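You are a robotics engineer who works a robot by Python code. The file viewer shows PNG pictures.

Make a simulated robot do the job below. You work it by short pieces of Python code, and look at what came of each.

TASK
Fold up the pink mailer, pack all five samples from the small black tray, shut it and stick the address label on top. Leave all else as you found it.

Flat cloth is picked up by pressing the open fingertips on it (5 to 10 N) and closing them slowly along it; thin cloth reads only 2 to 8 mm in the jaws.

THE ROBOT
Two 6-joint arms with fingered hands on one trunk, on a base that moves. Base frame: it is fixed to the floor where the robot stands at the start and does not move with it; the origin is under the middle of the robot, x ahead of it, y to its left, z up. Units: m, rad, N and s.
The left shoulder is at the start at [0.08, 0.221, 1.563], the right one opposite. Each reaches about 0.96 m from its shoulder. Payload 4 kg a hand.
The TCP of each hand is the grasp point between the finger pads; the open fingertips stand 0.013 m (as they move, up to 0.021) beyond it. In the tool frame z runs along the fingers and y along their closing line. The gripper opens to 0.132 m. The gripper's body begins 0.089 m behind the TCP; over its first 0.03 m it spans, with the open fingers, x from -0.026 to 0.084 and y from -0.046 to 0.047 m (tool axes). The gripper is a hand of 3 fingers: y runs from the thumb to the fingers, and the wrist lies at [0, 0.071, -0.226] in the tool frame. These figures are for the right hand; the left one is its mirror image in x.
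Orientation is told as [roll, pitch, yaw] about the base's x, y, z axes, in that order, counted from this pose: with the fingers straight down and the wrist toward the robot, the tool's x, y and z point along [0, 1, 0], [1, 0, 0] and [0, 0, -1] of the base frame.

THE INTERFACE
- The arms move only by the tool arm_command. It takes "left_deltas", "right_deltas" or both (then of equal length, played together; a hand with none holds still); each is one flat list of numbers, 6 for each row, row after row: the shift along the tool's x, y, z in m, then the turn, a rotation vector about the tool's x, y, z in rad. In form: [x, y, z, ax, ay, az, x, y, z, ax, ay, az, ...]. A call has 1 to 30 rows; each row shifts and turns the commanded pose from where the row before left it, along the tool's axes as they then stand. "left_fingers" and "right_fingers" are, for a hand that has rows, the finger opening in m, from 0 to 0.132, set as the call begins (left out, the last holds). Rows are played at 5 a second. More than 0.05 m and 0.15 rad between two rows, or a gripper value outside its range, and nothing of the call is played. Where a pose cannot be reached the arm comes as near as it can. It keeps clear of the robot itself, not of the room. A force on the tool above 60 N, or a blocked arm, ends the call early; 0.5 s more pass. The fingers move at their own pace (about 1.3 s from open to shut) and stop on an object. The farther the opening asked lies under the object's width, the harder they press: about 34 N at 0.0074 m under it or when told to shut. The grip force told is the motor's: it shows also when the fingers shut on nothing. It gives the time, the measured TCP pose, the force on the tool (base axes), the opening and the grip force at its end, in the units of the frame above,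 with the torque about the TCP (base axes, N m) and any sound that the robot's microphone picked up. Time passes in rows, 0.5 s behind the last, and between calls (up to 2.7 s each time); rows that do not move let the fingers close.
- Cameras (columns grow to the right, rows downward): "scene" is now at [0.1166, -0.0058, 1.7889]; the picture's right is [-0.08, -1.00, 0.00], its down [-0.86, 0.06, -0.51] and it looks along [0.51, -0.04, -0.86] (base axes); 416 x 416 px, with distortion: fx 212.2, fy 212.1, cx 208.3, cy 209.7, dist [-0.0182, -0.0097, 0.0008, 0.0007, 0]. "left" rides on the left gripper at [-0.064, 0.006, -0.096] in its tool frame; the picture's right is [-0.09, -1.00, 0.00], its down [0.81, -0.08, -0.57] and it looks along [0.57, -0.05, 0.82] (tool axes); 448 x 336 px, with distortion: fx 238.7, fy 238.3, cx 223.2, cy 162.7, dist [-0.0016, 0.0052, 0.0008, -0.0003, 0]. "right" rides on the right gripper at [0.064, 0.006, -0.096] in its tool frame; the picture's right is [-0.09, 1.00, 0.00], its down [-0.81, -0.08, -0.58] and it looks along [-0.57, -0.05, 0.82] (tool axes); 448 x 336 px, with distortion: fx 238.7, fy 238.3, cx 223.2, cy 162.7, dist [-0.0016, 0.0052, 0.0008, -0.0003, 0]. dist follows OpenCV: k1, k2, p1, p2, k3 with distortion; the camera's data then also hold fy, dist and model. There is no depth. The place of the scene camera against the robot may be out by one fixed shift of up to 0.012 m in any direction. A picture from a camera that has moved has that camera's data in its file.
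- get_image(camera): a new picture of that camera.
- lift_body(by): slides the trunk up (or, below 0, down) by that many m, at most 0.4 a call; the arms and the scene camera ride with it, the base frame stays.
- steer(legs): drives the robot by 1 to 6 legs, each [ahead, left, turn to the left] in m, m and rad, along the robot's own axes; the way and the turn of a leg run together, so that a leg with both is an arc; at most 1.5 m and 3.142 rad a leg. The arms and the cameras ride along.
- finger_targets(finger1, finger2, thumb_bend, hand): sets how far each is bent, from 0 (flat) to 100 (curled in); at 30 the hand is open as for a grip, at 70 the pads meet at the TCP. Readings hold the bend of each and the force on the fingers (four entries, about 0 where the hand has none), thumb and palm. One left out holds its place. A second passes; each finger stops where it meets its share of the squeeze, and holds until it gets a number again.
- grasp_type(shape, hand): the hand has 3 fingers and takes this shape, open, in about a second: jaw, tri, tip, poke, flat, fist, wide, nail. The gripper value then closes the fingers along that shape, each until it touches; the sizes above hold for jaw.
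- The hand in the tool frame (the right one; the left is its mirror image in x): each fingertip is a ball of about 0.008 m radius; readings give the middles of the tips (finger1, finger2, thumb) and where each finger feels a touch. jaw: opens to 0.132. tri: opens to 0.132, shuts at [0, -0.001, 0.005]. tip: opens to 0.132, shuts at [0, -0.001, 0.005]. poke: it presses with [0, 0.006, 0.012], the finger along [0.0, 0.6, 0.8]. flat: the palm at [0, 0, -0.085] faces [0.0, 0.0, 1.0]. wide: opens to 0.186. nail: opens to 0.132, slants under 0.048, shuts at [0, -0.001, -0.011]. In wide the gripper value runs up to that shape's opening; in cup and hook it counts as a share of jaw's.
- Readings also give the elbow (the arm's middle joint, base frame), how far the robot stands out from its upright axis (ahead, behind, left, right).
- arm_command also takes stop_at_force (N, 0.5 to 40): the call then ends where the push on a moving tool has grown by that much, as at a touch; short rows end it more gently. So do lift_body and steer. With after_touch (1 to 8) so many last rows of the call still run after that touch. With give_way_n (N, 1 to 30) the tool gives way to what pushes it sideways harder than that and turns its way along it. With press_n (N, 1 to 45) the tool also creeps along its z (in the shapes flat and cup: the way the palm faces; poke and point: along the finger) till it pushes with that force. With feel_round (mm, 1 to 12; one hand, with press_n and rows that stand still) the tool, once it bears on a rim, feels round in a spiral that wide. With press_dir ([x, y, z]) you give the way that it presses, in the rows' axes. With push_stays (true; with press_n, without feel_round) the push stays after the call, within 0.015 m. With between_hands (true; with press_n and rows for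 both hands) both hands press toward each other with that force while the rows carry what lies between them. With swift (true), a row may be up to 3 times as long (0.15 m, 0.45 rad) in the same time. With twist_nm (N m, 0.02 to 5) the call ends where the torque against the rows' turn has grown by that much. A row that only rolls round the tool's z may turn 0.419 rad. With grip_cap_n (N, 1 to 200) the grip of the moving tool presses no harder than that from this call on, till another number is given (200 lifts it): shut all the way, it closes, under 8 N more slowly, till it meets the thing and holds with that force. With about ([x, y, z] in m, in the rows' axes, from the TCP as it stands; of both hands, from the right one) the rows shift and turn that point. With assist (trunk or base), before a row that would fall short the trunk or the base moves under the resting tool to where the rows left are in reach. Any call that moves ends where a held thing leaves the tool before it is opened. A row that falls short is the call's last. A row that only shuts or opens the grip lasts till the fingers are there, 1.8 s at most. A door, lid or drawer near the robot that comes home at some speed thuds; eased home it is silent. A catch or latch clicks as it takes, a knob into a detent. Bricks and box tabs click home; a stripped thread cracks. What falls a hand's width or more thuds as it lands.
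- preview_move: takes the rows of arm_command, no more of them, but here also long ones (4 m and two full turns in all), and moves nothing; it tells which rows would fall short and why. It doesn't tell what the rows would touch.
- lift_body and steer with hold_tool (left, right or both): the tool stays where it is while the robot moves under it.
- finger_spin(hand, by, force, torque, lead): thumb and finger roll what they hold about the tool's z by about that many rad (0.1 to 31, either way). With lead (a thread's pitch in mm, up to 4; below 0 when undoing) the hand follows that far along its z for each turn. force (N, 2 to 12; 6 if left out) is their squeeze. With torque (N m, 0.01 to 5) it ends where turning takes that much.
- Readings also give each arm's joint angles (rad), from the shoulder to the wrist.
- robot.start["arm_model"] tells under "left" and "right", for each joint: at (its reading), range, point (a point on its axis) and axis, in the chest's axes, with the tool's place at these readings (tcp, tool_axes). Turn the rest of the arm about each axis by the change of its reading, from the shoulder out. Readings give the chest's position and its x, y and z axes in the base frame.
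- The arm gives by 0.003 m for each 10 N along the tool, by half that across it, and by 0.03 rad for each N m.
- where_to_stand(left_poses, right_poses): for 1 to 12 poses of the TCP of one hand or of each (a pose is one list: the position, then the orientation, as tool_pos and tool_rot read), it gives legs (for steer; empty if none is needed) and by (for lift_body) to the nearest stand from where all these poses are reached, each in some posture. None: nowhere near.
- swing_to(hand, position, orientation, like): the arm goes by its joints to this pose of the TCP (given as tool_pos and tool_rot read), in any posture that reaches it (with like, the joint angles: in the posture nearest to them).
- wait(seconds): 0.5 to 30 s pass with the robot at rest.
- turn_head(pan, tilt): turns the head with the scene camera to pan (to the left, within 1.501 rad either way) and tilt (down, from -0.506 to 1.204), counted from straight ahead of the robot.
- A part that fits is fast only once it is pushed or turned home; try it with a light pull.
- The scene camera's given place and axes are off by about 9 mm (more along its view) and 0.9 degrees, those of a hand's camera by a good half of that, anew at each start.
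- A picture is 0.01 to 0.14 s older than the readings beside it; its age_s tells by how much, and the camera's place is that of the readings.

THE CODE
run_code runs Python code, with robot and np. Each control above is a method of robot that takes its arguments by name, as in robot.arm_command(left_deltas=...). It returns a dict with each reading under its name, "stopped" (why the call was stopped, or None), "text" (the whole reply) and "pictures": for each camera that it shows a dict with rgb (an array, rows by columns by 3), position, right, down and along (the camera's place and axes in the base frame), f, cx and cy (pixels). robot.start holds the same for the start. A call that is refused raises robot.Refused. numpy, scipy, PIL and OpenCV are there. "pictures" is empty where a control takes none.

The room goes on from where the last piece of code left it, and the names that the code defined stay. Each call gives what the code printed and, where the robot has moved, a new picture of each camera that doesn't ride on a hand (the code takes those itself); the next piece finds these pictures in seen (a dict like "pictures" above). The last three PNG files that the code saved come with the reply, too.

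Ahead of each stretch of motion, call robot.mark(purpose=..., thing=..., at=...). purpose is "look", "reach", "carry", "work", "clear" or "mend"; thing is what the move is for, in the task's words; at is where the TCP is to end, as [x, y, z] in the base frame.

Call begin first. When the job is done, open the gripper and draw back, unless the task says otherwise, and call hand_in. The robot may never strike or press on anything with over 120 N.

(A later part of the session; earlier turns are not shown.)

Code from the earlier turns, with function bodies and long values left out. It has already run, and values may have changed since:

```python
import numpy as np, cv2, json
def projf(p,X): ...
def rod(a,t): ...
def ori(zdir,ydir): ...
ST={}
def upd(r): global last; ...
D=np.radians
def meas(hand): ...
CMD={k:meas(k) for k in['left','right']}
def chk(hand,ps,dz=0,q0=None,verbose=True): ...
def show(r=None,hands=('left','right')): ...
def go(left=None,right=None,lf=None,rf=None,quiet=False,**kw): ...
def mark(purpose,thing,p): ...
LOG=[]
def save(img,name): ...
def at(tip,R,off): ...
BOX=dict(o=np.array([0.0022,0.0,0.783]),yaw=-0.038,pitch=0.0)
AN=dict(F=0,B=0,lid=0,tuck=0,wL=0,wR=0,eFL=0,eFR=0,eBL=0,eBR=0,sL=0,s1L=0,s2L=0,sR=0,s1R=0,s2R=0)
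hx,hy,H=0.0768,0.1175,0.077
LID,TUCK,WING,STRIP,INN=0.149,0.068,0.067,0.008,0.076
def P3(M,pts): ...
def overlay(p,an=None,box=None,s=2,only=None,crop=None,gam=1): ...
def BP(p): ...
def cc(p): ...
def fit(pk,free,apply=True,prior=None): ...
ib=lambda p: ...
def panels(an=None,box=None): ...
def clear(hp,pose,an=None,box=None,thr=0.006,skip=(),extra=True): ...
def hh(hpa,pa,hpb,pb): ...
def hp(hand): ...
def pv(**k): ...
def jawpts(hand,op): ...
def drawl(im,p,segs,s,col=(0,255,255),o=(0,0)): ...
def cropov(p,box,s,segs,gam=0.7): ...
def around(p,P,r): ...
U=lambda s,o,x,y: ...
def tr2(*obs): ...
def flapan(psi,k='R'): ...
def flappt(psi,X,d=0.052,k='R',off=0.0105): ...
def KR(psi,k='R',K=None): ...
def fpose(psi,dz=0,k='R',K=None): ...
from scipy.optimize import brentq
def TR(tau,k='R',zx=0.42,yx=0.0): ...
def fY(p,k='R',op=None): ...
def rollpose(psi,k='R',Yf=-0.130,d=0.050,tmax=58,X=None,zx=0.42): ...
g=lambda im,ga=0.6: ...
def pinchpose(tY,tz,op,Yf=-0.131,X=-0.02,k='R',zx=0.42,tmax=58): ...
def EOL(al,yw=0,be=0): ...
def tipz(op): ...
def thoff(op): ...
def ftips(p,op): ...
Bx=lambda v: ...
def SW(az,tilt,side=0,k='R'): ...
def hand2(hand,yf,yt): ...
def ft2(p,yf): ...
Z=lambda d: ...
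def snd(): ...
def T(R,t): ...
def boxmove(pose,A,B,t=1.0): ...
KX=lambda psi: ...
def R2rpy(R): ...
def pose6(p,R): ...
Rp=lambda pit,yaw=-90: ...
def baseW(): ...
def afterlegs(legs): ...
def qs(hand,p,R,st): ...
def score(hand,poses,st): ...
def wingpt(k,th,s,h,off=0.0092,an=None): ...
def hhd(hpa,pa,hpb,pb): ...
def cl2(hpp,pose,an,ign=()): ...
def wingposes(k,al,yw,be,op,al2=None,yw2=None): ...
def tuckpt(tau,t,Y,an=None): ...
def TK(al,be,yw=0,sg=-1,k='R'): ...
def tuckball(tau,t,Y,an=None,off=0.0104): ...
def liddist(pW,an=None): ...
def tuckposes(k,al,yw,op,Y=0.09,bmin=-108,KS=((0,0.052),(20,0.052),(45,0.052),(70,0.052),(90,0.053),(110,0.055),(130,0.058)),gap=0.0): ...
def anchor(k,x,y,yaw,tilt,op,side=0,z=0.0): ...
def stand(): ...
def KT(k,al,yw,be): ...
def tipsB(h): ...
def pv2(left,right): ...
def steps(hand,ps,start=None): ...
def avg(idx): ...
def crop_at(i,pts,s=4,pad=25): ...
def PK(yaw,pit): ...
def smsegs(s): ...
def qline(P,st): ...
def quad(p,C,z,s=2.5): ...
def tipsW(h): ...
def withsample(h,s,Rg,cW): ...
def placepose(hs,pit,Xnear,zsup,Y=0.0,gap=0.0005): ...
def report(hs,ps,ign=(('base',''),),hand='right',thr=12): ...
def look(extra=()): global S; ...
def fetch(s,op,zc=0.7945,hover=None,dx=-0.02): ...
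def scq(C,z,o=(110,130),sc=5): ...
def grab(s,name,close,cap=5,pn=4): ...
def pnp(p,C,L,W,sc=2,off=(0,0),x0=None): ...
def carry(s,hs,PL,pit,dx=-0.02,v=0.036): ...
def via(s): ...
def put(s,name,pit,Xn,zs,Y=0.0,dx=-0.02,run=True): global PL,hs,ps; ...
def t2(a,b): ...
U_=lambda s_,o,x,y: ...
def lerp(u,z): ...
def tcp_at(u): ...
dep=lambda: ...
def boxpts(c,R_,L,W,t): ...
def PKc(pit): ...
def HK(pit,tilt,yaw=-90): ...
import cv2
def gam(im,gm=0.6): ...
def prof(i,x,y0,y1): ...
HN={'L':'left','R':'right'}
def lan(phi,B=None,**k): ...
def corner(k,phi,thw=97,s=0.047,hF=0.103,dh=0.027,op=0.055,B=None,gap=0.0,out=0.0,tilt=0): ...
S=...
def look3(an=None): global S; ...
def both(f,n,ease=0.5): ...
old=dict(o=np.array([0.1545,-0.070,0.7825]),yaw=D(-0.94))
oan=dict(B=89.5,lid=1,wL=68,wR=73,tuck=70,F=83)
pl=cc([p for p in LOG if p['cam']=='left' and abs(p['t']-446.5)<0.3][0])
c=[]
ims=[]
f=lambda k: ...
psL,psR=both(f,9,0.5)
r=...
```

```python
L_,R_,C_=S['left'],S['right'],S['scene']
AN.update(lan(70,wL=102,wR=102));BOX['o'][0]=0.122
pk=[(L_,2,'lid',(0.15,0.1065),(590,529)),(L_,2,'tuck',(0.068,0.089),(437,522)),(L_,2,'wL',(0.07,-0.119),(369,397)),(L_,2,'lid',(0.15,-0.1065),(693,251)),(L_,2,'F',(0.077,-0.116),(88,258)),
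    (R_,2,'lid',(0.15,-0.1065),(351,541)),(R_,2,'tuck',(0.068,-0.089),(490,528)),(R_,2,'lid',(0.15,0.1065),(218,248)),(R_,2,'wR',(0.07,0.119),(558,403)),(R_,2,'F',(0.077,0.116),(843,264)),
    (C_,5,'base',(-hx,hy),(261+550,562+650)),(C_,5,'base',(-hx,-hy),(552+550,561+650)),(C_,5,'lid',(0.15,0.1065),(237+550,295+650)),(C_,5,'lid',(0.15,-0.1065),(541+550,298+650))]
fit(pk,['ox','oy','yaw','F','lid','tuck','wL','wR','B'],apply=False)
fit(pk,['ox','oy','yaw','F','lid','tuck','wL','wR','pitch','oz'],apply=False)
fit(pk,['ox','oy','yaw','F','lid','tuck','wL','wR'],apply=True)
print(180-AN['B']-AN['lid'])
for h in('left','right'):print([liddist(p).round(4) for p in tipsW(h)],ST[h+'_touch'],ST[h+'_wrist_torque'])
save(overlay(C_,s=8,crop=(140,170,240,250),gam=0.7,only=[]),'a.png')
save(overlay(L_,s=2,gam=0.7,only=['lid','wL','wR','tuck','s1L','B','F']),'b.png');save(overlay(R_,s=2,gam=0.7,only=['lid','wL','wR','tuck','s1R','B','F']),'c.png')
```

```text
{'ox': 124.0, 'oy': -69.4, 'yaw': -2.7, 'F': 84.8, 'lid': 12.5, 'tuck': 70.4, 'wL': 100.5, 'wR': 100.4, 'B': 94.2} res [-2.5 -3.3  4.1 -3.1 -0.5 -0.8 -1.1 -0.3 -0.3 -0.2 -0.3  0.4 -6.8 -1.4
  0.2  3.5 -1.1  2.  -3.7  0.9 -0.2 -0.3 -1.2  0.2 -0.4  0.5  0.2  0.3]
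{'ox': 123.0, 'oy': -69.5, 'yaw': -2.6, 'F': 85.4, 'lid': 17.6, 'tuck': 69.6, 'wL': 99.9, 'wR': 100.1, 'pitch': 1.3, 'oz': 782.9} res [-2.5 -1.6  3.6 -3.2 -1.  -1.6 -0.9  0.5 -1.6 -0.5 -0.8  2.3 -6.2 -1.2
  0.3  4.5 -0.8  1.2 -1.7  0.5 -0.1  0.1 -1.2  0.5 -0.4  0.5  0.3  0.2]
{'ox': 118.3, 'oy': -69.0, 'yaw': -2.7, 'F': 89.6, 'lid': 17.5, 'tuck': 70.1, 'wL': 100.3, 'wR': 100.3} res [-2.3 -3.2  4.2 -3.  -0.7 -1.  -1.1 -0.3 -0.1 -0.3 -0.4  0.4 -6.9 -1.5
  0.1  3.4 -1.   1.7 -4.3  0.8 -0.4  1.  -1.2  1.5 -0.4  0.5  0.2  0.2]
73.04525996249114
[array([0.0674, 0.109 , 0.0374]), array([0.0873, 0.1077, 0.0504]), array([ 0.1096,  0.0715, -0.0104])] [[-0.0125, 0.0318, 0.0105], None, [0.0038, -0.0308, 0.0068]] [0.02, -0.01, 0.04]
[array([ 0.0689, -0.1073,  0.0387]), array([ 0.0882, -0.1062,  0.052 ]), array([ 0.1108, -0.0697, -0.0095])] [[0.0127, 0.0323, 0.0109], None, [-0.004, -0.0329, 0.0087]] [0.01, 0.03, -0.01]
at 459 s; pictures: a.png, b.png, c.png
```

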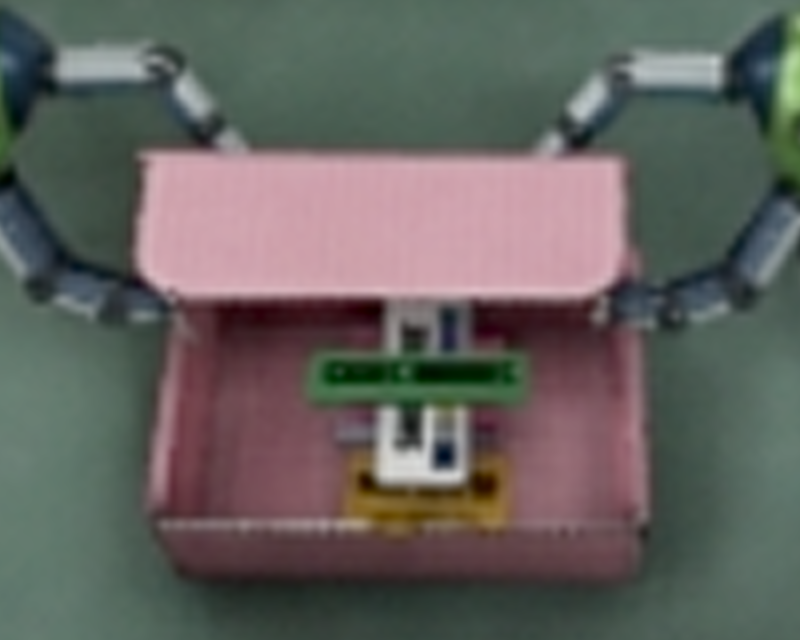

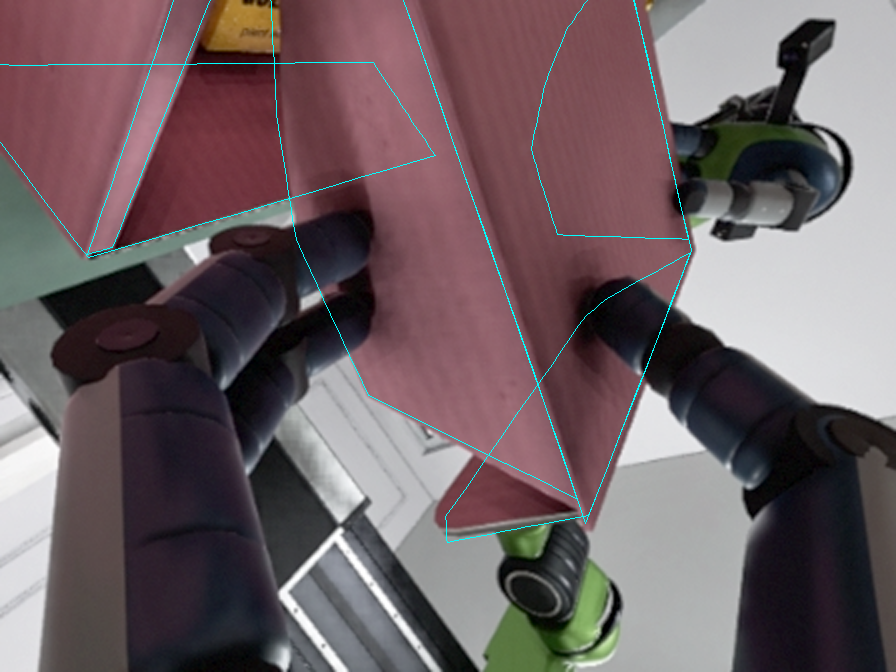

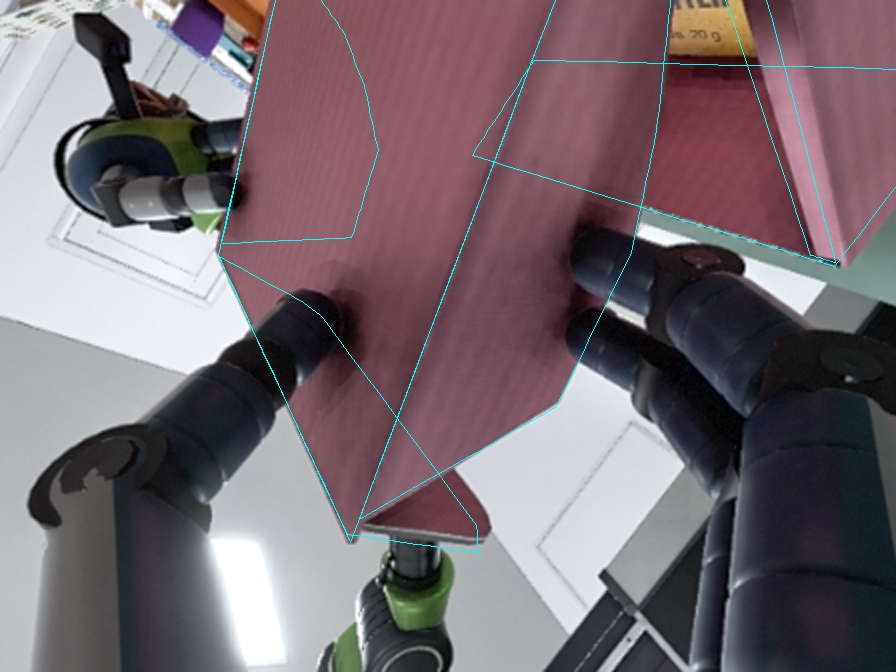

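```python
BOX['o'][:2]=(0.124,-0.0694);BOX['yaw']=D(-2.7);AN.update(B=94.2,lid=12.5,F=84.8,tuck=70)
def corner(k,phi,thw=97,s=0.047,hF=0.103,dh=0.027,op=0.055,B=None,gap=0.0,out=0.0,tilt=0):
    an=lan(phi,B);M=panels(an)['lid'][0];sg=1 if k=='L' else -1
    nT=-0.002-np.sqrt(0.0084**2-max(hF+dh-0.151,0)**2)
    f=liddist(wingpt(k,thw,s,hF,an=an),an);L_=op+0.016;dn=f[2]-nT
    t=np.array([hF+dh,f[1]-sg*np.sqrt(L_**2-dn**2-dh**2),nT])
    y=(f-t)/L_;z=np.array([0,-sg,0.]);z-=y*(z@y);z/=np.linalg.norm(z)
    R=M[:3,:3]@np.stack([np.cross(y,z),y,z],1)@rod([0,1,0],-sg*D(tilt))
    mid=P3(M,[(f+t)/2+[0,sg*out,-gap]])[0]
    return at(mid,R,(0,0,tipz(op)))
OP={'L':0.056,'R':0.057}
f=lambda k:[corner(k,81,thw=98,s=0.045,hF=0.082,dh=0.031,B=93,op=OP[k],tilt=2),corner(k,84,thw=97,s=0.043,hF=0.102,dh=0.040,B=92,op=OP[k],tilt=3),corner(k,83,thw=98,s=0.042,hF=0.111,dh=0.045,B=92,op=OP[k],tilt=3)]
psL,psR=both(f,9,0.5)
print(pv2(psL,psR),steps('left',psL),steps('right',psR));chk('left',psL);chk('right',psR)
print(ib(CMD['left'][0]).round(3),ib(CMD['right'][0]).round(3))
for a,b in zip(psL,psR):print(ib(a[0]).round(3),ib(b[0]).round(3))
for k in 'LR':print(clear(hp(HN[k]),f(k)[-1],an=lan(83,92,wL=98,wR=98),thr=0.012),qs(HN[k],*f(k)[-1],stand())[1:])
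if pv2(psL,psR)=='ok':
    mark('mend','mailer lid',psR[-1][0]);r=go(left=psL,right=psR)
    look3(lan(83,92,wL=98,wR=98))
```

```text
ok (np.float64(0.013), 0.06) (np.float64(0.013), 0.058)
left n 9 min margin 0.26 at 0 max step 0.07 q end [ 0.29  0.39  0.    1.15  1.83 -1.64  2.3 ]
right n 9 min margin 0.48 at 0 max step 0.06 q end [ 0.19  0.22  0.    1.41  1.8  -1.41  2.33]
[0.026 0.096 0.163] [ 0.028 -0.091  0.163]
[0.03  0.096 0.163] [ 0.031 -0.092  0.163]
[0.034 0.097 0.165] [ 0.035 -0.094  0.165]
[0.039 0.098 0.168] [ 0.039 -0.096  0.168]
[0.042 0.099 0.172] [ 0.042 -0.098  0.172]
[0.044 0.102 0.183] [ 0.044 -0.101  0.183]
[0.046 0.104 0.195] [ 0.046 -0.102  0.195]
[0.045 0.105 0.202] [ 0.046 -0.103  0.202]
[0.044 0.105 0.206] [ 0.044 -0.103  0.207]
[0.042 0.105 0.209] [ 0.042 -0.104  0.209]
['lid/thd 2', 'tuck/thd 2', 'wL/f1d -0'] (np.float64(0.37192225667746026), np.float64(0.07439026534628346))
['lid/thd 3', 'tuck/thd 3', 'wR/f1d -1'] (np.float64(0.5937308297085742), np.float64(0.12165916377607688))
left W [0.1721 0.0341 0.99  ] err [ 1.5  0.4 -1.3] 0.004 F [-0.5  0.8  0. ] open 0.0551 grip 0.1 ff [1.4, 0.0, 0.0, 0.0, 0.4, 0.0]
right W [ 0.1602 -0.1767  0.9931] err [-0.8 -1.8  1.7] 0.005 F [-0.6 -1.  -0.5] open 0.0555 grip 0.0 ff [1.1, 0.0, 0.1, 0.0, 0.1, 0.1]
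  > left joints allow a turn about the tool's z of: [0.524, -0.524]
  > right joints allow a turn about the tool's z of: [0.524, -0.873]
t 461.4
at 461 s; pictures: scene, a.png, b.png, c.png
```

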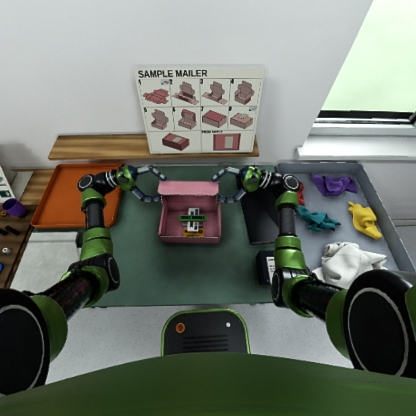

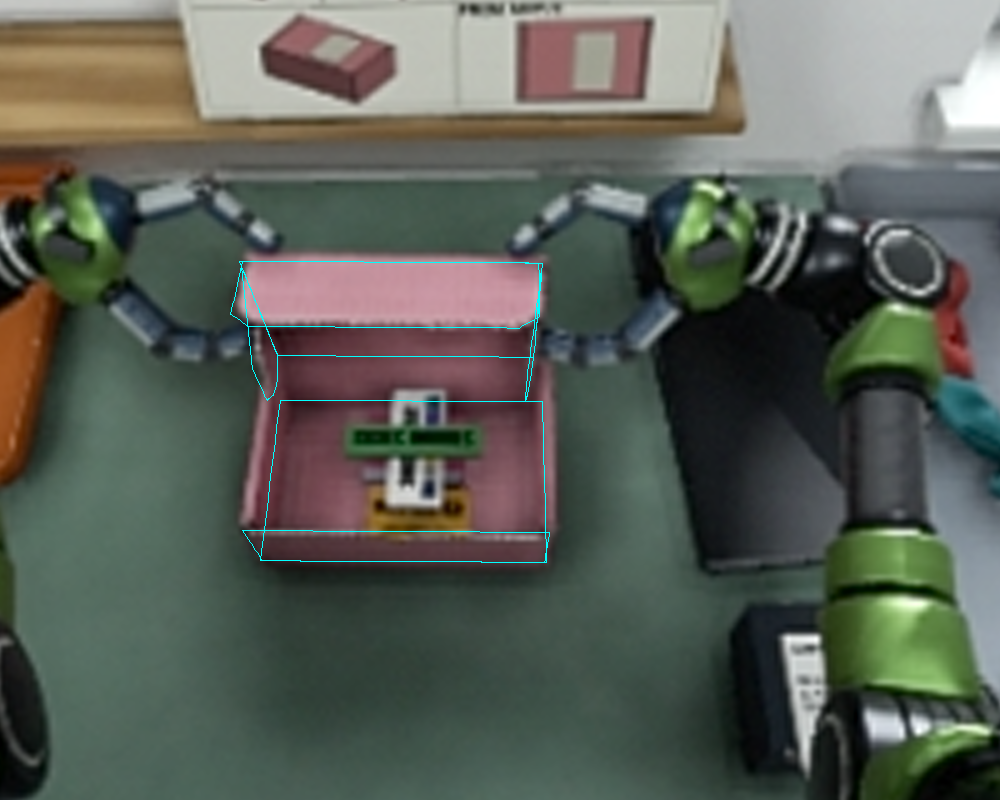

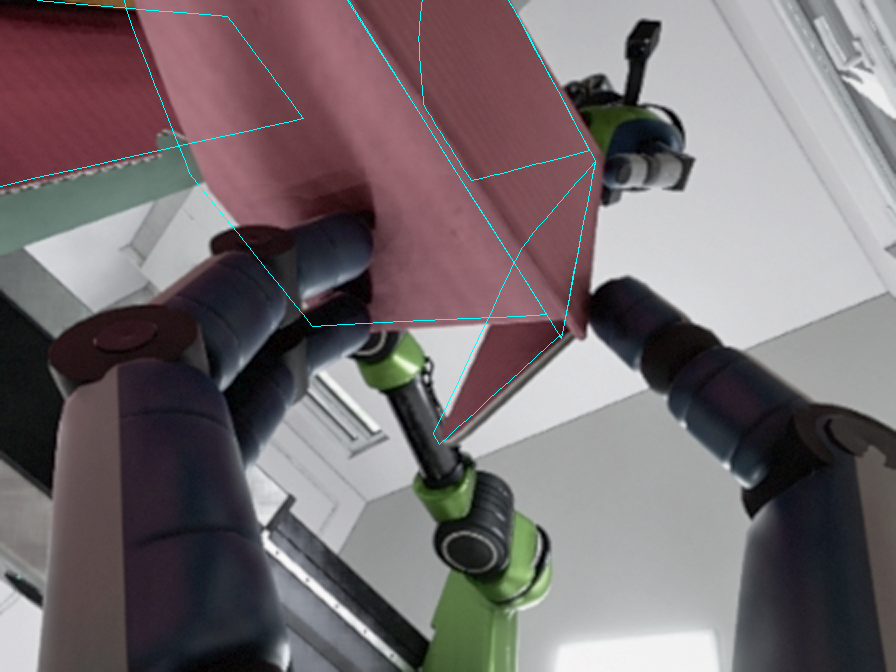

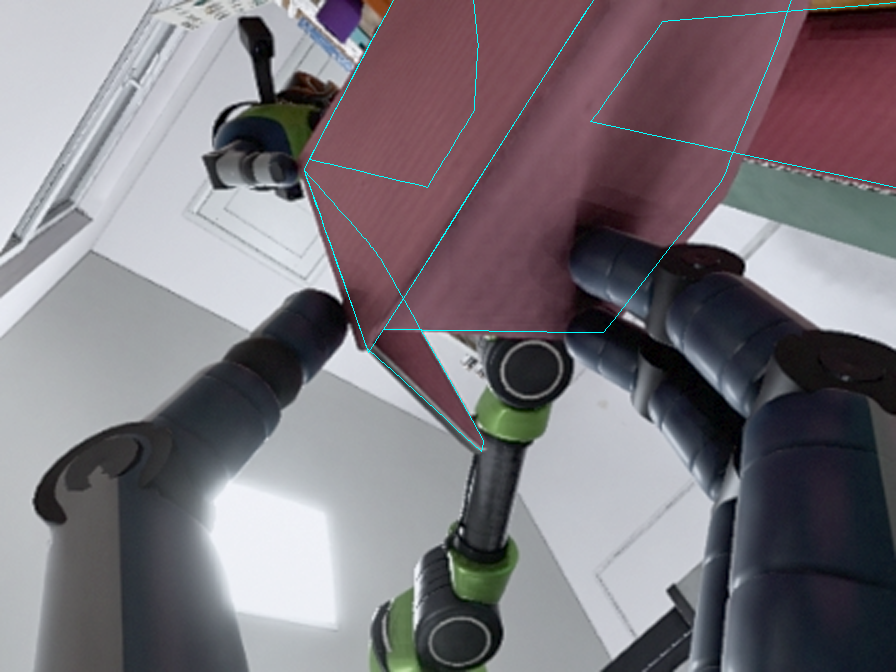

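```python
L_,R_,C_=S['left'],S['right'],S['scene']
AN.update(lan(84,92,wL=100,wR=98))
o_=(-0.0024,)
pk=[(L_,2,'lid',(0.15,0.1065,-0.0024),(584,338)),(L_,2,'lid',(0.15,-0.1065,-0.0024),(603,162)),(L_,2,'wL',(0.07,-0.065),(200,182)),(L_,2,'tuck',(0.068,0.089),(444,440)),
    (R_,2,'lid',(0.15,-0.1065,-0.0024),(361,349)),(R_,2,'lid',(0.15,0.1065,-0.0024),(301,166)),(R_,2,'wR',(0.07,0.065),(724,198)),(R_,2,'tuck',(0.068,-0.089),(481,450)),
    (C_,5,'base',(-hx,hy),(262+550,564+650)),(C_,5,'base',(-hx,-hy),(550+550,566+650)),(C_,5,'lid',(0.15,0.1065,-0.0024),(243+550,256+650)),(C_,5,'lid',(0.15,-0.1065,-0.0024),(546+550,259+650))]
fit(pk,['ox','oy','yaw','lid','tuck','wL','wR','B'],apply=True)
print(180-AN['B']-AN['lid'])
for h in('left','right'):print([liddist(p).round(4) for p in tipsW(h)],ST[h+'_touch'],ST[h+'_fingertips'])
# lid's outer top edge as each hand's own camera sees it, against that hand's thumb
for h,p in(('left',L_),('right',R_)):
    im=overlay(p,s=6,gam=0.6,only=['lid','tuck'],crop=(250,110,350,200) if h=='left' else (120,110,220,200))
    c=tipsW(h)[2];uv=projf(p,c)[0];d=np.linalg.norm(c-p['position']);x0=250 if h=='left' else 120
    cv2.circle(im:=im.copy(),(int((uv[0]-x0+.5)*6),int((uv[1]-110+.5)*6)),int(0.008/d*238*6),(255,255,0),1)
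    save(im,'b.png' if h=='left' else 'c.png')
```

```text
{'ox': 119.4, 'oy': -68.9, 'yaw': -3.2, 'lid': 2.9, 'tuck': 69.2, 'wL': 100.2, 'wR': 96.5, 'B': 92.1} res [-4.  -2.7 -2.3 -1.4  0.   0.1 -0.3 -0.4 -0.4  1.5 -1.6  0.2 -0.   0.1
 -2.8 -1.9 -0.7  0.1 -1.   0.5 -0.7  0.  -0.8  0.2]
84.96549419940295
[array([0.0997, 0.1128, 0.0325]), array([0.1159, 0.1104, 0.0501]), array([ 0.1557,  0.0903, -0.0093])] [[-0.0171, 0.0346, 0.0135], None, [-0.0005, -0.029, 0.0067]] [[-0.0122, 0.0352, 0.0044], [0.0117, 0.0363, 0.0058], [0.0006, -0.0371, 0.0046]]
[array([ 0.1039, -0.1133,  0.032 ]), array([ 0.1197, -0.1115,  0.0493]), array([ 0.1592, -0.0882, -0.0099])] [[0.0161, 0.0348, 0.0139], None, None] [[0.0115, 0.0345, 0.0047], [-0.012, 0.0354, 0.0059], [-0.0001, -0.0384, 0.0043]]
at 461 s; pictures: b.png, c.png
```

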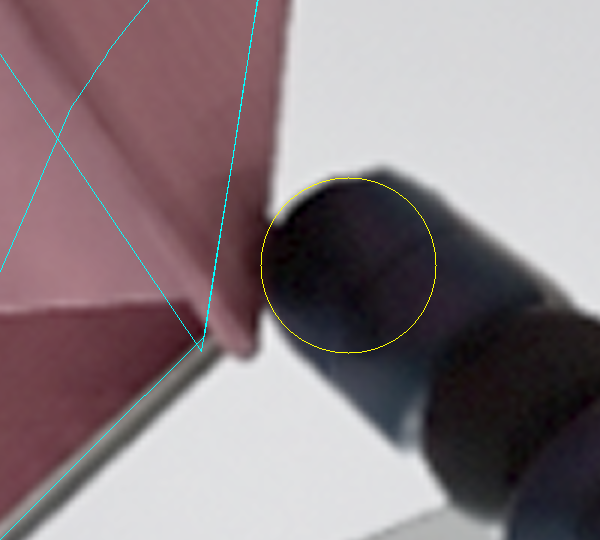

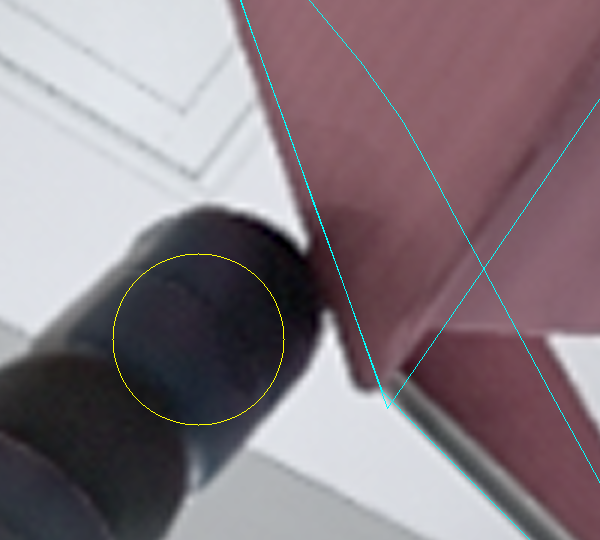

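```python
def rel(hand,an=None):
    M=panels(an)['lid'][0];p,R=CMD[hand];return M[:3,:3].T@(p-M[:3,3]),M[:3,:3].T@R
def onlid(r_,phi,B,d=(0,0,0)):
    M=panels(lan(phi,B))['lid'][0];return (M[:3,3]+M[:3,:3]@(r_[0]+np.array(d)),M[:3,:3]@r_[1])
RL={k:rel(HN[k]) for k in 'LR'}
f=lambda k:[onlid(RL[k],80,93.5,(-0.0008,0,0.001)),onlid(RL[k],73,94.2,(-0.002,0,0.001)),onlid(RL[k],66,94.2,(-0.003,0,0.001)),onlid(RL[k],59,94.2,(-0.004,0,0.0005))]
psL,psR=both(f,10,0.2)
print(pv2(psL,psR),steps('left',psL),steps('right',psR));chk('left',psL);chk('right',psR)
if pv2(psL,psR)=='ok':
    mark('work','mailer lid and wings',psR[-1][0]);r=go(left=psL,right=psR,stop_at_force=6)
    look3(lan(59,94.2));print(ST['left_touch'],ST['right_touch'])
```

```text
ok (np.float64(0.007), 0.05) (np.float64(0.007), 0.05)
left n 10 min margin 0.18 at 9 max step 0.05 q end [ 0.33  0.24  0.    1.27  1.93 -1.83  1.88]
right n 10 min margin 0.44 at 9 max step 0.05 q end [ 0.21  0.06  0.    1.53  1.89 -1.56  1.86]
left W [0.1165 0.0357 0.9638] err [ 1.7 -1.1  2.1] 0.003 F [-0.3  1.8  4.4] open 0.0549 grip 0.1 ff [1.4, 0.1, 0.0, 0.0, 3.5, 0.0]
right W [ 0.1043 -0.1749  0.9637] err [-0.5 -3.2  1.1] 0.005 F [-0.3 -0.9  2.2] open 0.0554 grip 0.1 ff [1.1, 0.1, 0.0, 0.0, 1.4, 0.1]
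  > left joints allow a turn about the tool's z of: [0.175, -1.047]
  > right joints allow a turn about the tool's z of: [1.047, -0.698]
t 464.6
[[-0.0157, 0.0366, 0.0149], None, [0.001, -0.0297, 0.0057]] [[0.0162, 0.0356, 0.0149], None, [-0.0005, -0.0306, 0.007]]
at 465 s; pictures: scene, a.png, b.png, c.png
```

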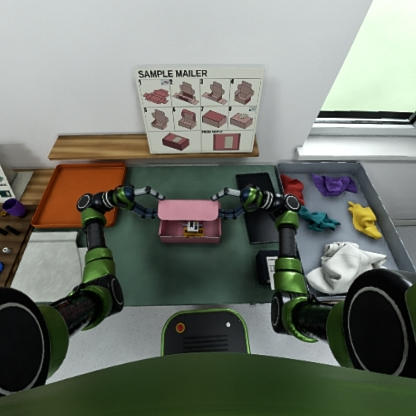

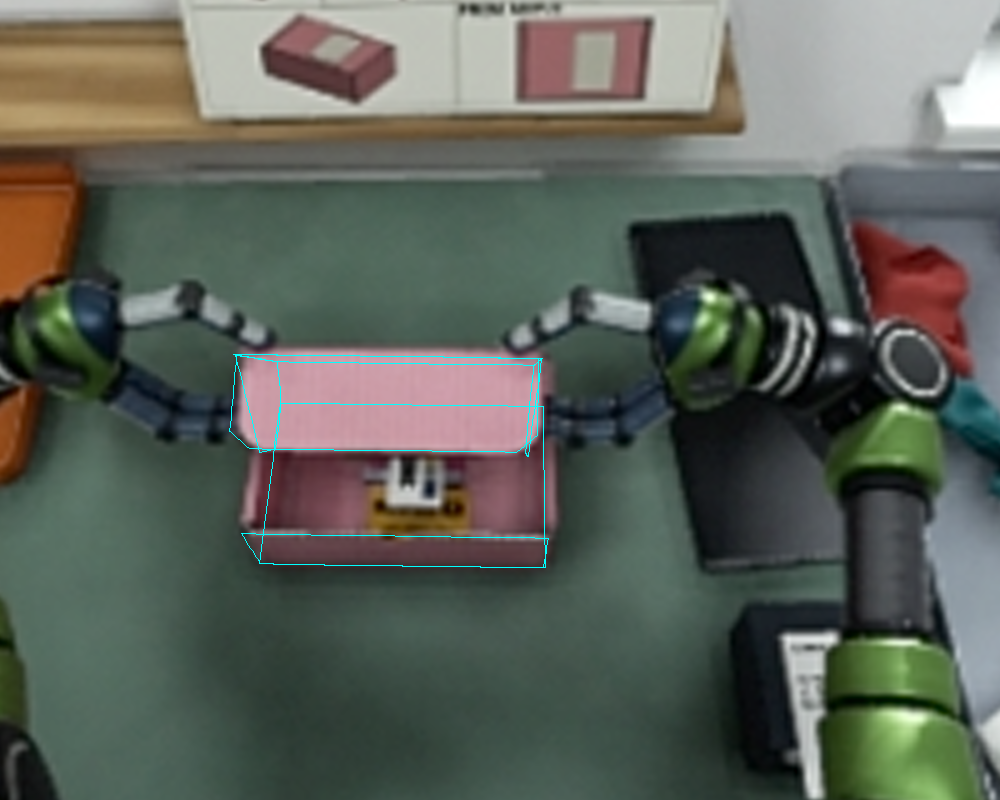

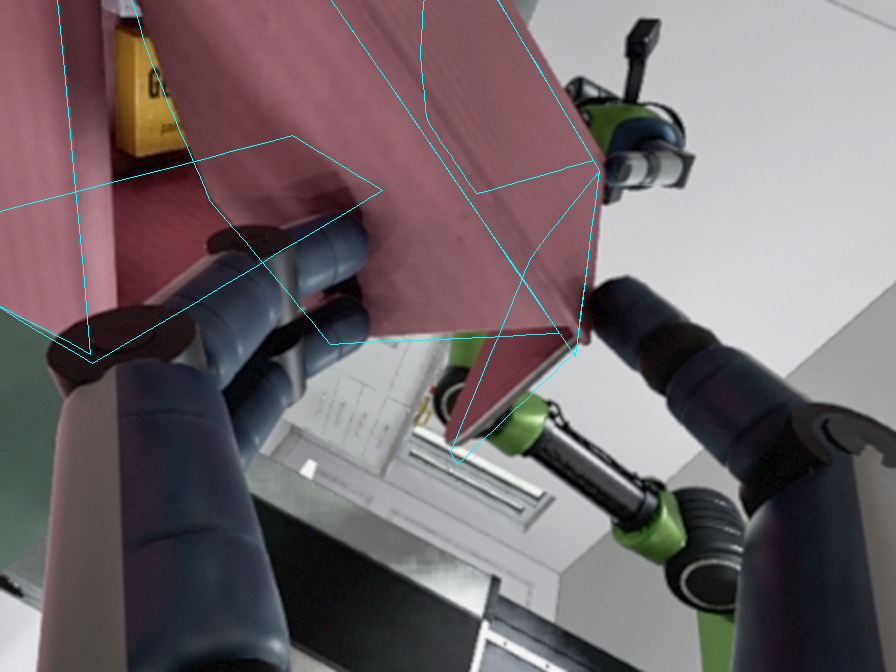

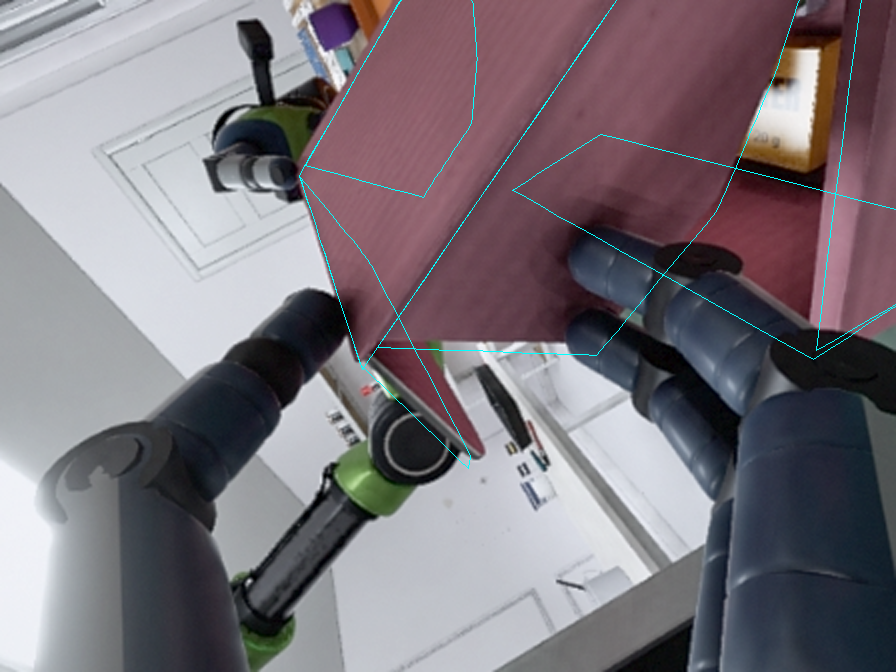

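```python
L_,R_,C_=S['left'],S['right'],S['scene']
AN.update(lan(59,93))
pk=[(L_,2,'lid',(0.15,0.1065,-0.0024),(589,342)),(L_,2,'lid',(0.15,-0.1065,-0.0024),(603,164)),(L_,2,'wL',(0.07,-0.065),(212,197)),(L_,2,'tuck',(0.068,0.089),(448,438)),
    (R_,2,'lid',(0.15,-0.1065,-0.0024),(360,360)),(R_,2,'lid',(0.15,0.1065,-0.0024),(298,172)),(R_,2,'wR',(0.07,0.065),(718,208)),(R_,2,'tuck',(0.068,-0.089),(481,457)),
    (C_,5,'base',(-hx,hy),(262+550,566+650)),(C_,5,'base',(-hx,-hy),(550+550,567+650)),(C_,5,'lid',(0.15,0.1065,-0.0024),(238+550,348+650)),(C_,5,'lid',(0.15,-0.1065,-0.0024),(543+550,351+650))]
fit(pk,['ox','oy','yaw','lid','tuck','wL','wR','B'],apply=True)
phi0=180-AN['B']-AN['lid'];print(phi0)
for h in('left','right'):print([liddist(p).round(4) for p in tipsW(h)])
RL={k:rel(HN[k]) for k in 'LR'}
def rollabout(P,off,ax,deg):
    c=P[0]+P[1]@np.array(off);Rr=rod(np.array(ax,float),D(deg));return (c+Rr@(P[0]-c),Rr@P[1])
for k in 'LR':
    for ph,rl,yw in((50,0,0),(42,0,0),(34,0,0),(34,8,0),(34,8,6)):
        P=onlid(RL[k],ph,AN['B'],(-0.003,0,0));P=rollabout(P,thoff(0.055),Bx((0,1,0)),rl);P=rollabout(P,thoff(0.055),(0,0,1),yw*(-1 if k=='L' else 1))
        q,m,sl=qs(HN[k],*P,stand());print(k,ph,rl,yw,q.round(2),round(m,2),clear(hp(HN[k]),P,an=lan(ph),thr=0.014))
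```

```text
{'ox': 120.6, 'oy': -72.4, 'yaw': -3.1, 'lid': 26.7, 'tuck': 71.6, 'wL': 98.4, 'wR': 98.6, 'B': 94.4} res [-1.2 -0.   0.3  0.2 -0.2 -0.5 -0.5  0.5 -3.4  5.1 -1.4  0.3  0.2 -0.6
 -0.7 -0.7  0.2 -0.8 -0.2 -0.3 -0.   0.3  0.8  0.4]
58.953038481605276
[array([0.0988, 0.1148, 0.0337]), array([0.1156, 0.1123, 0.0497]), array([ 0.1537,  0.0933, -0.0085])]
[array([ 0.0987, -0.1098,  0.0337]), array([ 0.116 , -0.1093,  0.0501]), array([ 0.1552, -0.086 , -0.0089])]
L 50 0 0 [ 0.34  0.22  0.    1.24  1.94 -1.91  1.7 ] 0.1 ['lid/thd -4', 'tuck/thd -3', 'wL/f1d 4']
L 42 0 0 [ 0.35  0.2   0.    1.22  1.94 -1.99  1.54] 0.02 ['lid/thd -4', 'tuck/thd -3', 'wL/f1d 4']
L 34 0 0 [ 0.36  0.19  0.    1.17  1.92 -2.07  1.36] -0.06 ['eFL/f2d 10', 'lid/thd -4', 'tuck/thd -3', 'wL/f1d 4', 'sL/f2d 8', 's1L/f2d 7', 's2L/f2d 10']
L 34 8 0 [ 0.37  0.18  0.    1.2   1.92 -2.02  1.5 ] -0.01 ['eFL/f2d 11', 'lid/thd -4', 'tuck/thd -3', 'wL/f1d 5', 'sL/f2d 9', 's1L/f2d 8', 's2L/f2d 10']
L 34 8 6 [ 0.34  0.25  0.    1.1   1.9  -2.1   1.5 ] -0.09 ['eFL/f1d 11', 'lid/thd -4', 'tuck/thd -3', 'wL/f1d 3', 'sL/f2d 9', 's1L/f2d 8', 's2L/f2d 11']
R 50 0 0 [ 0.22  0.03  0.    1.51  1.91 -1.63  1.67] 0.37 ['lid/thd -2', 'tuck/thd -1', 'wR/f1d -5']
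R 42 0 0 [ 0.22 -0.    0.    1.5   1.91 -1.7   1.51] 0.31 ['lid/thd -2', 'tuck/thd -1', 'wR/f1d -5']
R 34 0 0 [ 0.23 -0.02  0.    1.47  1.9  -1.77  1.33] 0.24 ['eFR/f2d 12', 'lid/thd -2', 'tuck/thd -1', 'wR/f1d -5', 'sR/f2d 9', 's1R/f2d 8', 's2R/f2d 10']
R 34 8 0 [ 0.23 -0.03  0.    1.48  1.91 -1.72  1.47] 0.29 ['eFR/f2d 13', 'lid/thd -1', 'tuck/thd -1', 'wR/f1d -4', 'sR/f2d 10', 's1R/f2d 9', 's2R/f2d 11']
R 34 8 6 [ 0.22  0.04  0.    1.4   1.9  -1.81  1.49] 0.2 ['eFR/f2d 13', 'lid/thd -1', 'tuck/thd -0', 'wR/f1d -6', 'sR/f2d 10', 's1R/f2d 9', 's2R/f2d 11']
at 465 s; pictures: none, as the robot has not moved
```

```python
def lp(k,ph,dh,rl,yw,out=0):
    P=onlid(RL[k],ph,AN['B'],(dh,out*(1 if k=='L' else -1),0));P=rollabout(P,thoff(0.055),Bx((0,1,0)),rl)
    return rollabout(P,thoff(0.055),(0,0,1),yw*(-1 if k=='L' else 1))
f=lambda k:[lp(k,52,-0.0005,2,-3),lp(k,45,-0.0012,4,-6),lp(k,39,-0.002,6,-9,0.001),lp(k,33.5,-0.003,8,-11,0.004)]
psL,psR=both(f,10,0.2)
print(pv2(psL,psR),steps('left',psL),steps('right',psR));m1=chk('left',psL)[0];chk('right',psR)
for k in 'LR':
    for P,ph in zip(f(k),(52,45,39,33.5)):print(k,ph,[liddist(P[0]+P[1]@np.array(t),lan(ph)).round(3) for t in ST[HN[k]+'_fingertips']],clear(hp(HN[k]),P,an=lan(ph),thr=0.012)[-3:])
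if pv2(psL,psR)=='ok' and m1>0.05:
    mark('work','mailer lid and wings',psR[-1][0]);r=go(left=psL,right=psR,stop_at_force=6)
    look3(lan(33.5,wL=91,wR=91));print(ST['left_touch'],ST['right_touch'])
```

```text
ok (np.float64(0.007), 0.04) (np.float64(0.007), 0.04)
left n 10 min margin 0.13 at 9 max step 0.05 q end [ 0.42  0.05  0.    1.35  1.94 -1.88  1.47]
right n 10 min margin 0.45 at 0 max step 0.05 q end [ 0.24 -0.16  0.    1.62  1.92 -1.55  1.39]
L 52 [array([0.1  , 0.116, 0.039]), array([0.117, 0.112, 0.055]), array([ 0.152,  0.094, -0.006])] ['lid/thd -4', 'tuck/thd -3', 'wL/f2d 4']
L 45 [array([0.101, 0.116, 0.042]), array([0.119, 0.111, 0.056]), array([ 0.152,  0.094, -0.006])] ['lid/thd -4', 'tuck/thd -3', 'wL/f2d 4']
L 39 [array([0.103, 0.118, 0.044]), array([0.121, 0.112, 0.058]), array([ 0.151,  0.095, -0.006])] ['lid/thd -4', 'tuck/thd -3', 'wL/f2d 5']
L 33.5 [array([0.105, 0.122, 0.046]), array([0.123, 0.115, 0.059]), array([ 0.15 ,  0.098, -0.006])] ['sL/f2d 8', 's1L/f2d 7', 's2L/f2d 10']
R 52 [array([ 0.099, -0.107,  0.037]), array([ 0.117, -0.105,  0.053]), array([ 0.154, -0.083, -0.009])] ['lid/thd -1', 'tuck/thd -0', 'wR/f1d -5']
R 45 [array([ 0.101, -0.107,  0.039]), array([ 0.119, -0.104,  0.054]), array([ 0.153, -0.083, -0.009])] ['lid/thd -1', 'tuck/thd -1', 'wR/f2d -5']
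R 39 [array([ 0.103, -0.109,  0.042]), array([ 0.122, -0.105,  0.056]), array([ 0.152, -0.084, -0.009])] ['lid/thd -1', 'tuck/thd -1', 'wR/f2d -4']
R 33.5 [array([ 0.105, -0.113,  0.044]), array([ 0.124, -0.108,  0.057]), array([ 0.151, -0.087, -0.009])] ['sR/f2d 9', 's1R/f2d 8', 's2R/f2d 10']
left W [0.0748 0.0407 0.9136] err [ 0.8 -2.1 -0.6] 0.002 F [ 0.3 -0.1  0.2] open 0.0555 grip 0.1 ff [0.0, 0.5, 0.0, 0.0, 0.9, 0.1]
right W [ 0.0626 -0.1742  0.9171] err [-0.4 -0.9  1.5] 0.005 F [0.2 0.3 1.3] open 0.0556 grip 0.1 ff [0.0, 0.6, 0.1, 0.0, 1.0, 0.1]
  > left joints allow a turn about the tool's z of: [0.175, -1.396]
  > right joints allow a turn about the tool's z of: [1.396, -0.873]
t 467.7
[None, [0.0153, 0.0363, 0.0148], [0.0047, -0.0307, 0.0048]] [None, [-0.0104, 0.0371, 0.015], [-0.0027, -0.0296, 0.0053]]
at 468 s; pictures: scene, a.png, b.png, c.png
```

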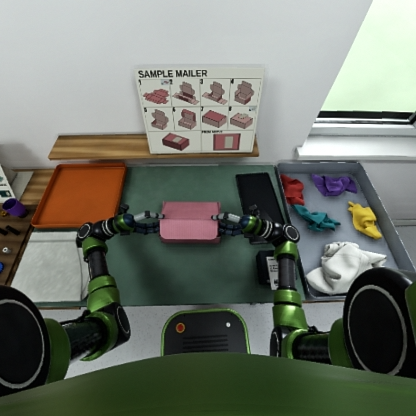

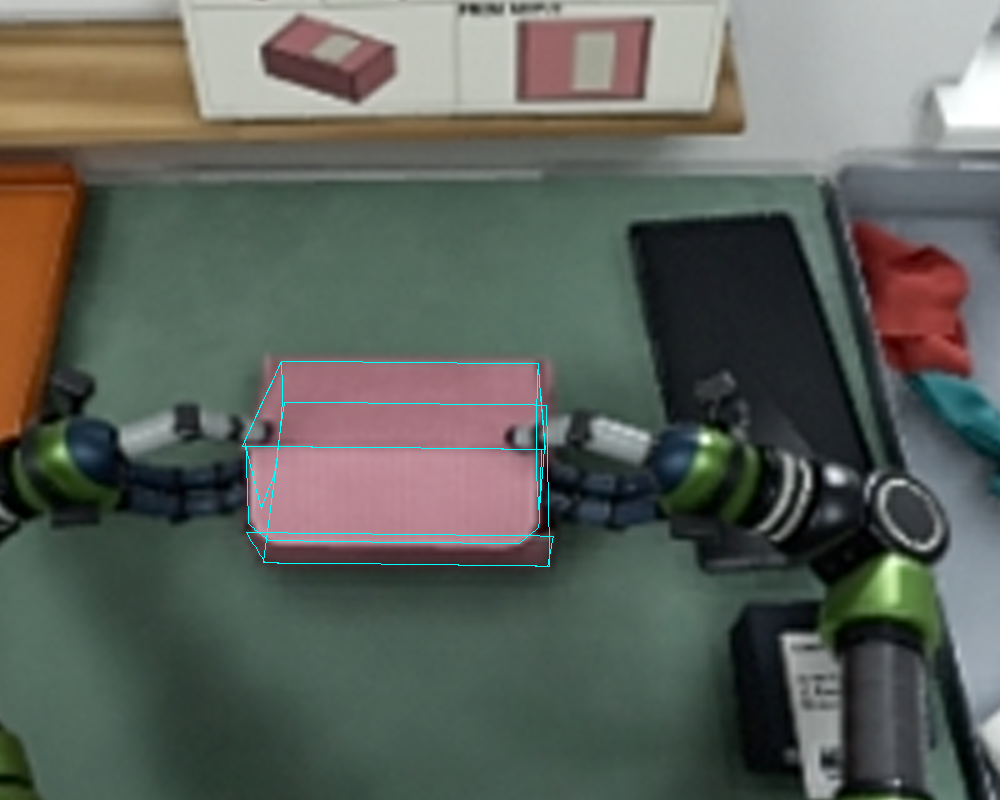

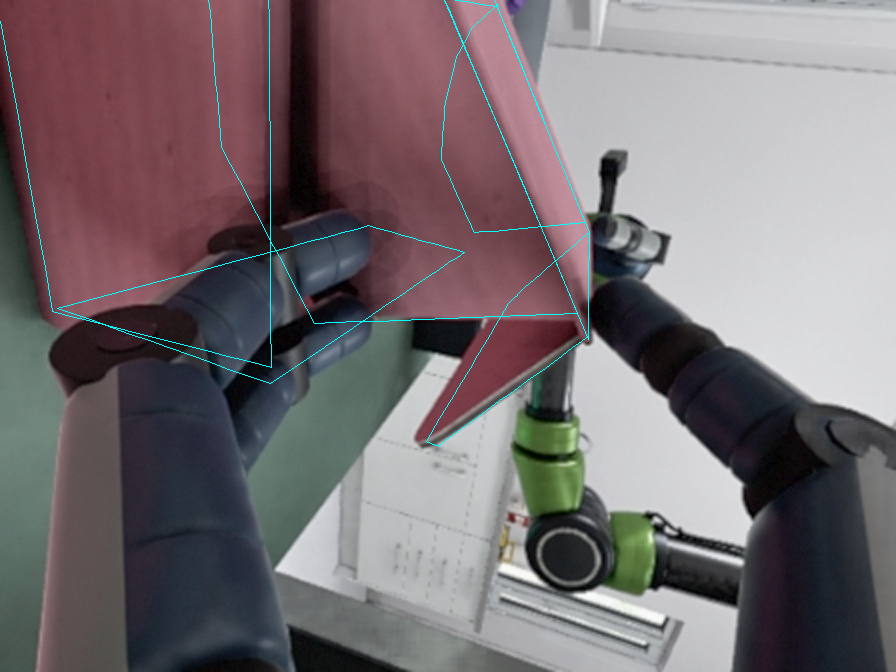

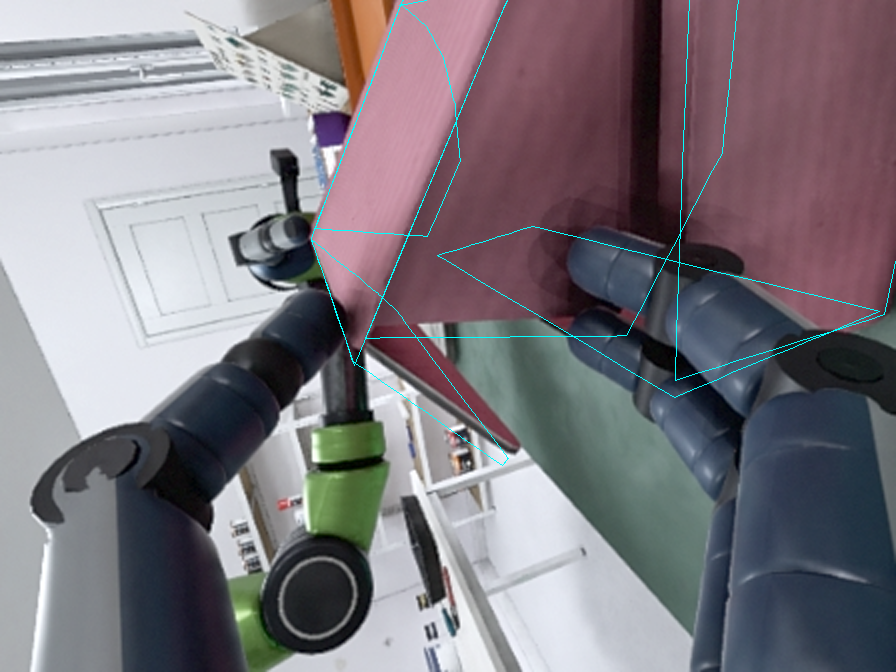

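```python
L_,R_,C_=S['left'],S['right'],S['scene']
AN.update(lan(33.5,92,wL=93,wR=93))
pk=[(L_,2,'lid',(0.15,0.1065,-0.0024),(590,342)),(L_,2,'tuck',(0.068,0.089),(418,440)),(L_,2,'base',(-hx,hy,-0.0024),(47,320)),(L_,2,'lid',(0.0,-0.1065,-0.0024),(500,2)),
    (R_,2,'lid',(0.15,-0.1065,-0.0024),(352,347)),(R_,2,'lid',(0.15,0.1065,-0.0024),(311,236)),(R_,2,'tuck',(0.068,-0.089),(519,450)),(R_,2,'base',(-hx,-hy,-0.0024),(890,318)),
    (C_,5,'base',(-hx,hy),(262+550,566+650)),(C_,5,'base',(-hx,-hy),(549+550,565+650)),(C_,5,'lid',(0.0,0.1065,-0.0024),(277+550,359+650)),(C_,5,'lid',(0.0,-0.1065,-0.0024),(540+550,359+650)),(C_,5,'tuck',(0.068,0.089),(268+550,548+650)),(C_,5,'tuck',(0.068,-0.089),(520+550,547+650))]
fit(pk,['ox','oy','yaw','lid','tuck','B'],apply=True)
phi0=180-AN['B']-AN['lid'];print(phi0)
for h in('left','right'):print([liddist(p).round(4) for p in tipsW(h)])
def PN(p,yw=0):return rod([0,0,1],BOX['yaw']+D(yw))@ori(np.array([np.sin(D(p)),0,-np.cos(D(p))]),np.array([np.cos(D(p)),0,np.sin(D(p))]))
def front(phi,tau,t,op=0.055,Y=-0.01,B=None,gT=0.0,gF=0.0,yw=0):
    an=lan(phi,B);a=ib(tuckball(tau,t,Y,an,off=0.0104+gT));M=panels(an)['lid'][0];L_=op+0.016
    fb=lambda h:ib(P3(M,[(h,Y,-0.0104-gF)])[0]);h=brentq(lambda h:np.linalg.norm(fb(h)-a)-L_,0.04,0.16);b=fb(h)
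    p=np.degrees(np.arctan2(b[2]-a[2],b[0]-a[0]));R=PN(p,yw)
    return at(BP((a+b)/2),R,(0,0,tipz(op))),(round(p,1),round(h,3),a.round(3))
h55=jawpts('right',0.055)
for ph,ta,t in((33,69,0.045),(32,85,0.045),(30,100,0.045),(26,102,0.043),(22,100,0.036),(18,92,0.028)):
    P,i=front(ph,ta,t);q,m,sl=qs('right',*P,stand());print(ph,ta,i,'tip',ib(tuckpt(ta,0.068,0,lan(ph))).round(3),q.round(2),round(m,2),clear(h55,P,an=lan(ph,tuck=ta),thr=0.012),hh(h55,P,hp('left'),meas('left')))
print(ib(P3(panels()['F'][0],[(0.077,0,0)])))
```

```text
{'ox': 117.5, 'oy': -71.2, 'yaw': -2.4, 'lid': 56.3, 'tuck': 72.1, 'B': 91.1} res [-0.8 -1.  -0.6 -0.5  0.6  0.6 -0.4 -4.3 -0.5  4.1 -0.2  1.3 -1.2  0.2
 -0.7 -1.   0.1  0.3  0.   0.5  0.3 -0.2 -0.9 -0.2  0.3 -1.2 -0.3 -0.9]
32.53410702091235
[array([0.1045, 0.1193, 0.0443]), array([0.1235, 0.1129, 0.0562]), array([ 0.1485,  0.0956, -0.0098])]
[array([ 0.1098, -0.1165,  0.0416]), array([ 0.1271, -0.1082,  0.056 ]), array([ 0.1532, -0.0878, -0.0101])]
33 69 (np.float64(10.3), 0.124, array([-0.093, -0.01 ,  0.141])) tip [-0.106 -0.     0.12 ] [-0.54  0.32  0.    1.75  0.47 -2.46  0.91] -0.46 ['lid/f1d 0', 'tuck/thd 0'] cam-thm 70
32 85 (np.float64(17.9), 0.119, array([-0.087, -0.01 ,  0.127])) tip [-0.094 -0.     0.103] [-0.57  0.26  0.    1.82  0.33 -2.37  0.84] -0.36 ['lid/f2d 0', 'tuck/thd 0'] cam-thm 64
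30 100 (np.float64(22.8), 0.109, array([-0.08 , -0.01 ,  0.113])) tip [-0.079 -0.     0.088] [-0.59  0.22  0.    1.84  0.25 -2.29  0.8 ] -0.28 ['lid/f2d -0', 'tuck/thd -0'] cam-thm 56
26 102 (np.float64(24.3), 0.106, array([-0.08 , -0.01 ,  0.104])) tip [-0.077 -0.     0.077] [-0.6   0.2   0.    1.84  0.22 -2.24  0.78] -0.24 ['lid/f1d -0', 'tuck/thd -0'] cam-thm 51
22 100 (np.float64(20.2), 0.101, array([-0.081, -0.01 ,  0.1  ])) tip [-0.079 -0.     0.067] [-0.58  0.22  0.    1.79  0.27 -2.28  0.79] -0.27 ['lid/f2d 0', 'tuck/thd -0'] cam-thm 46
18 92 (np.float64(15.1), 0.1, array([-0.085, -0.01 ,  0.099])) tip [-0.087 -0.     0.058] [-0.55  0.26  0.    1.73  0.35 -2.32  0.81] -0.31 ['lid/f1d 0', 'tuck/thd 0'] cam-thm 42
[[-0.0838  0.      0.0767]]
at 468 s; pictures: none, as the robot has not moved
```

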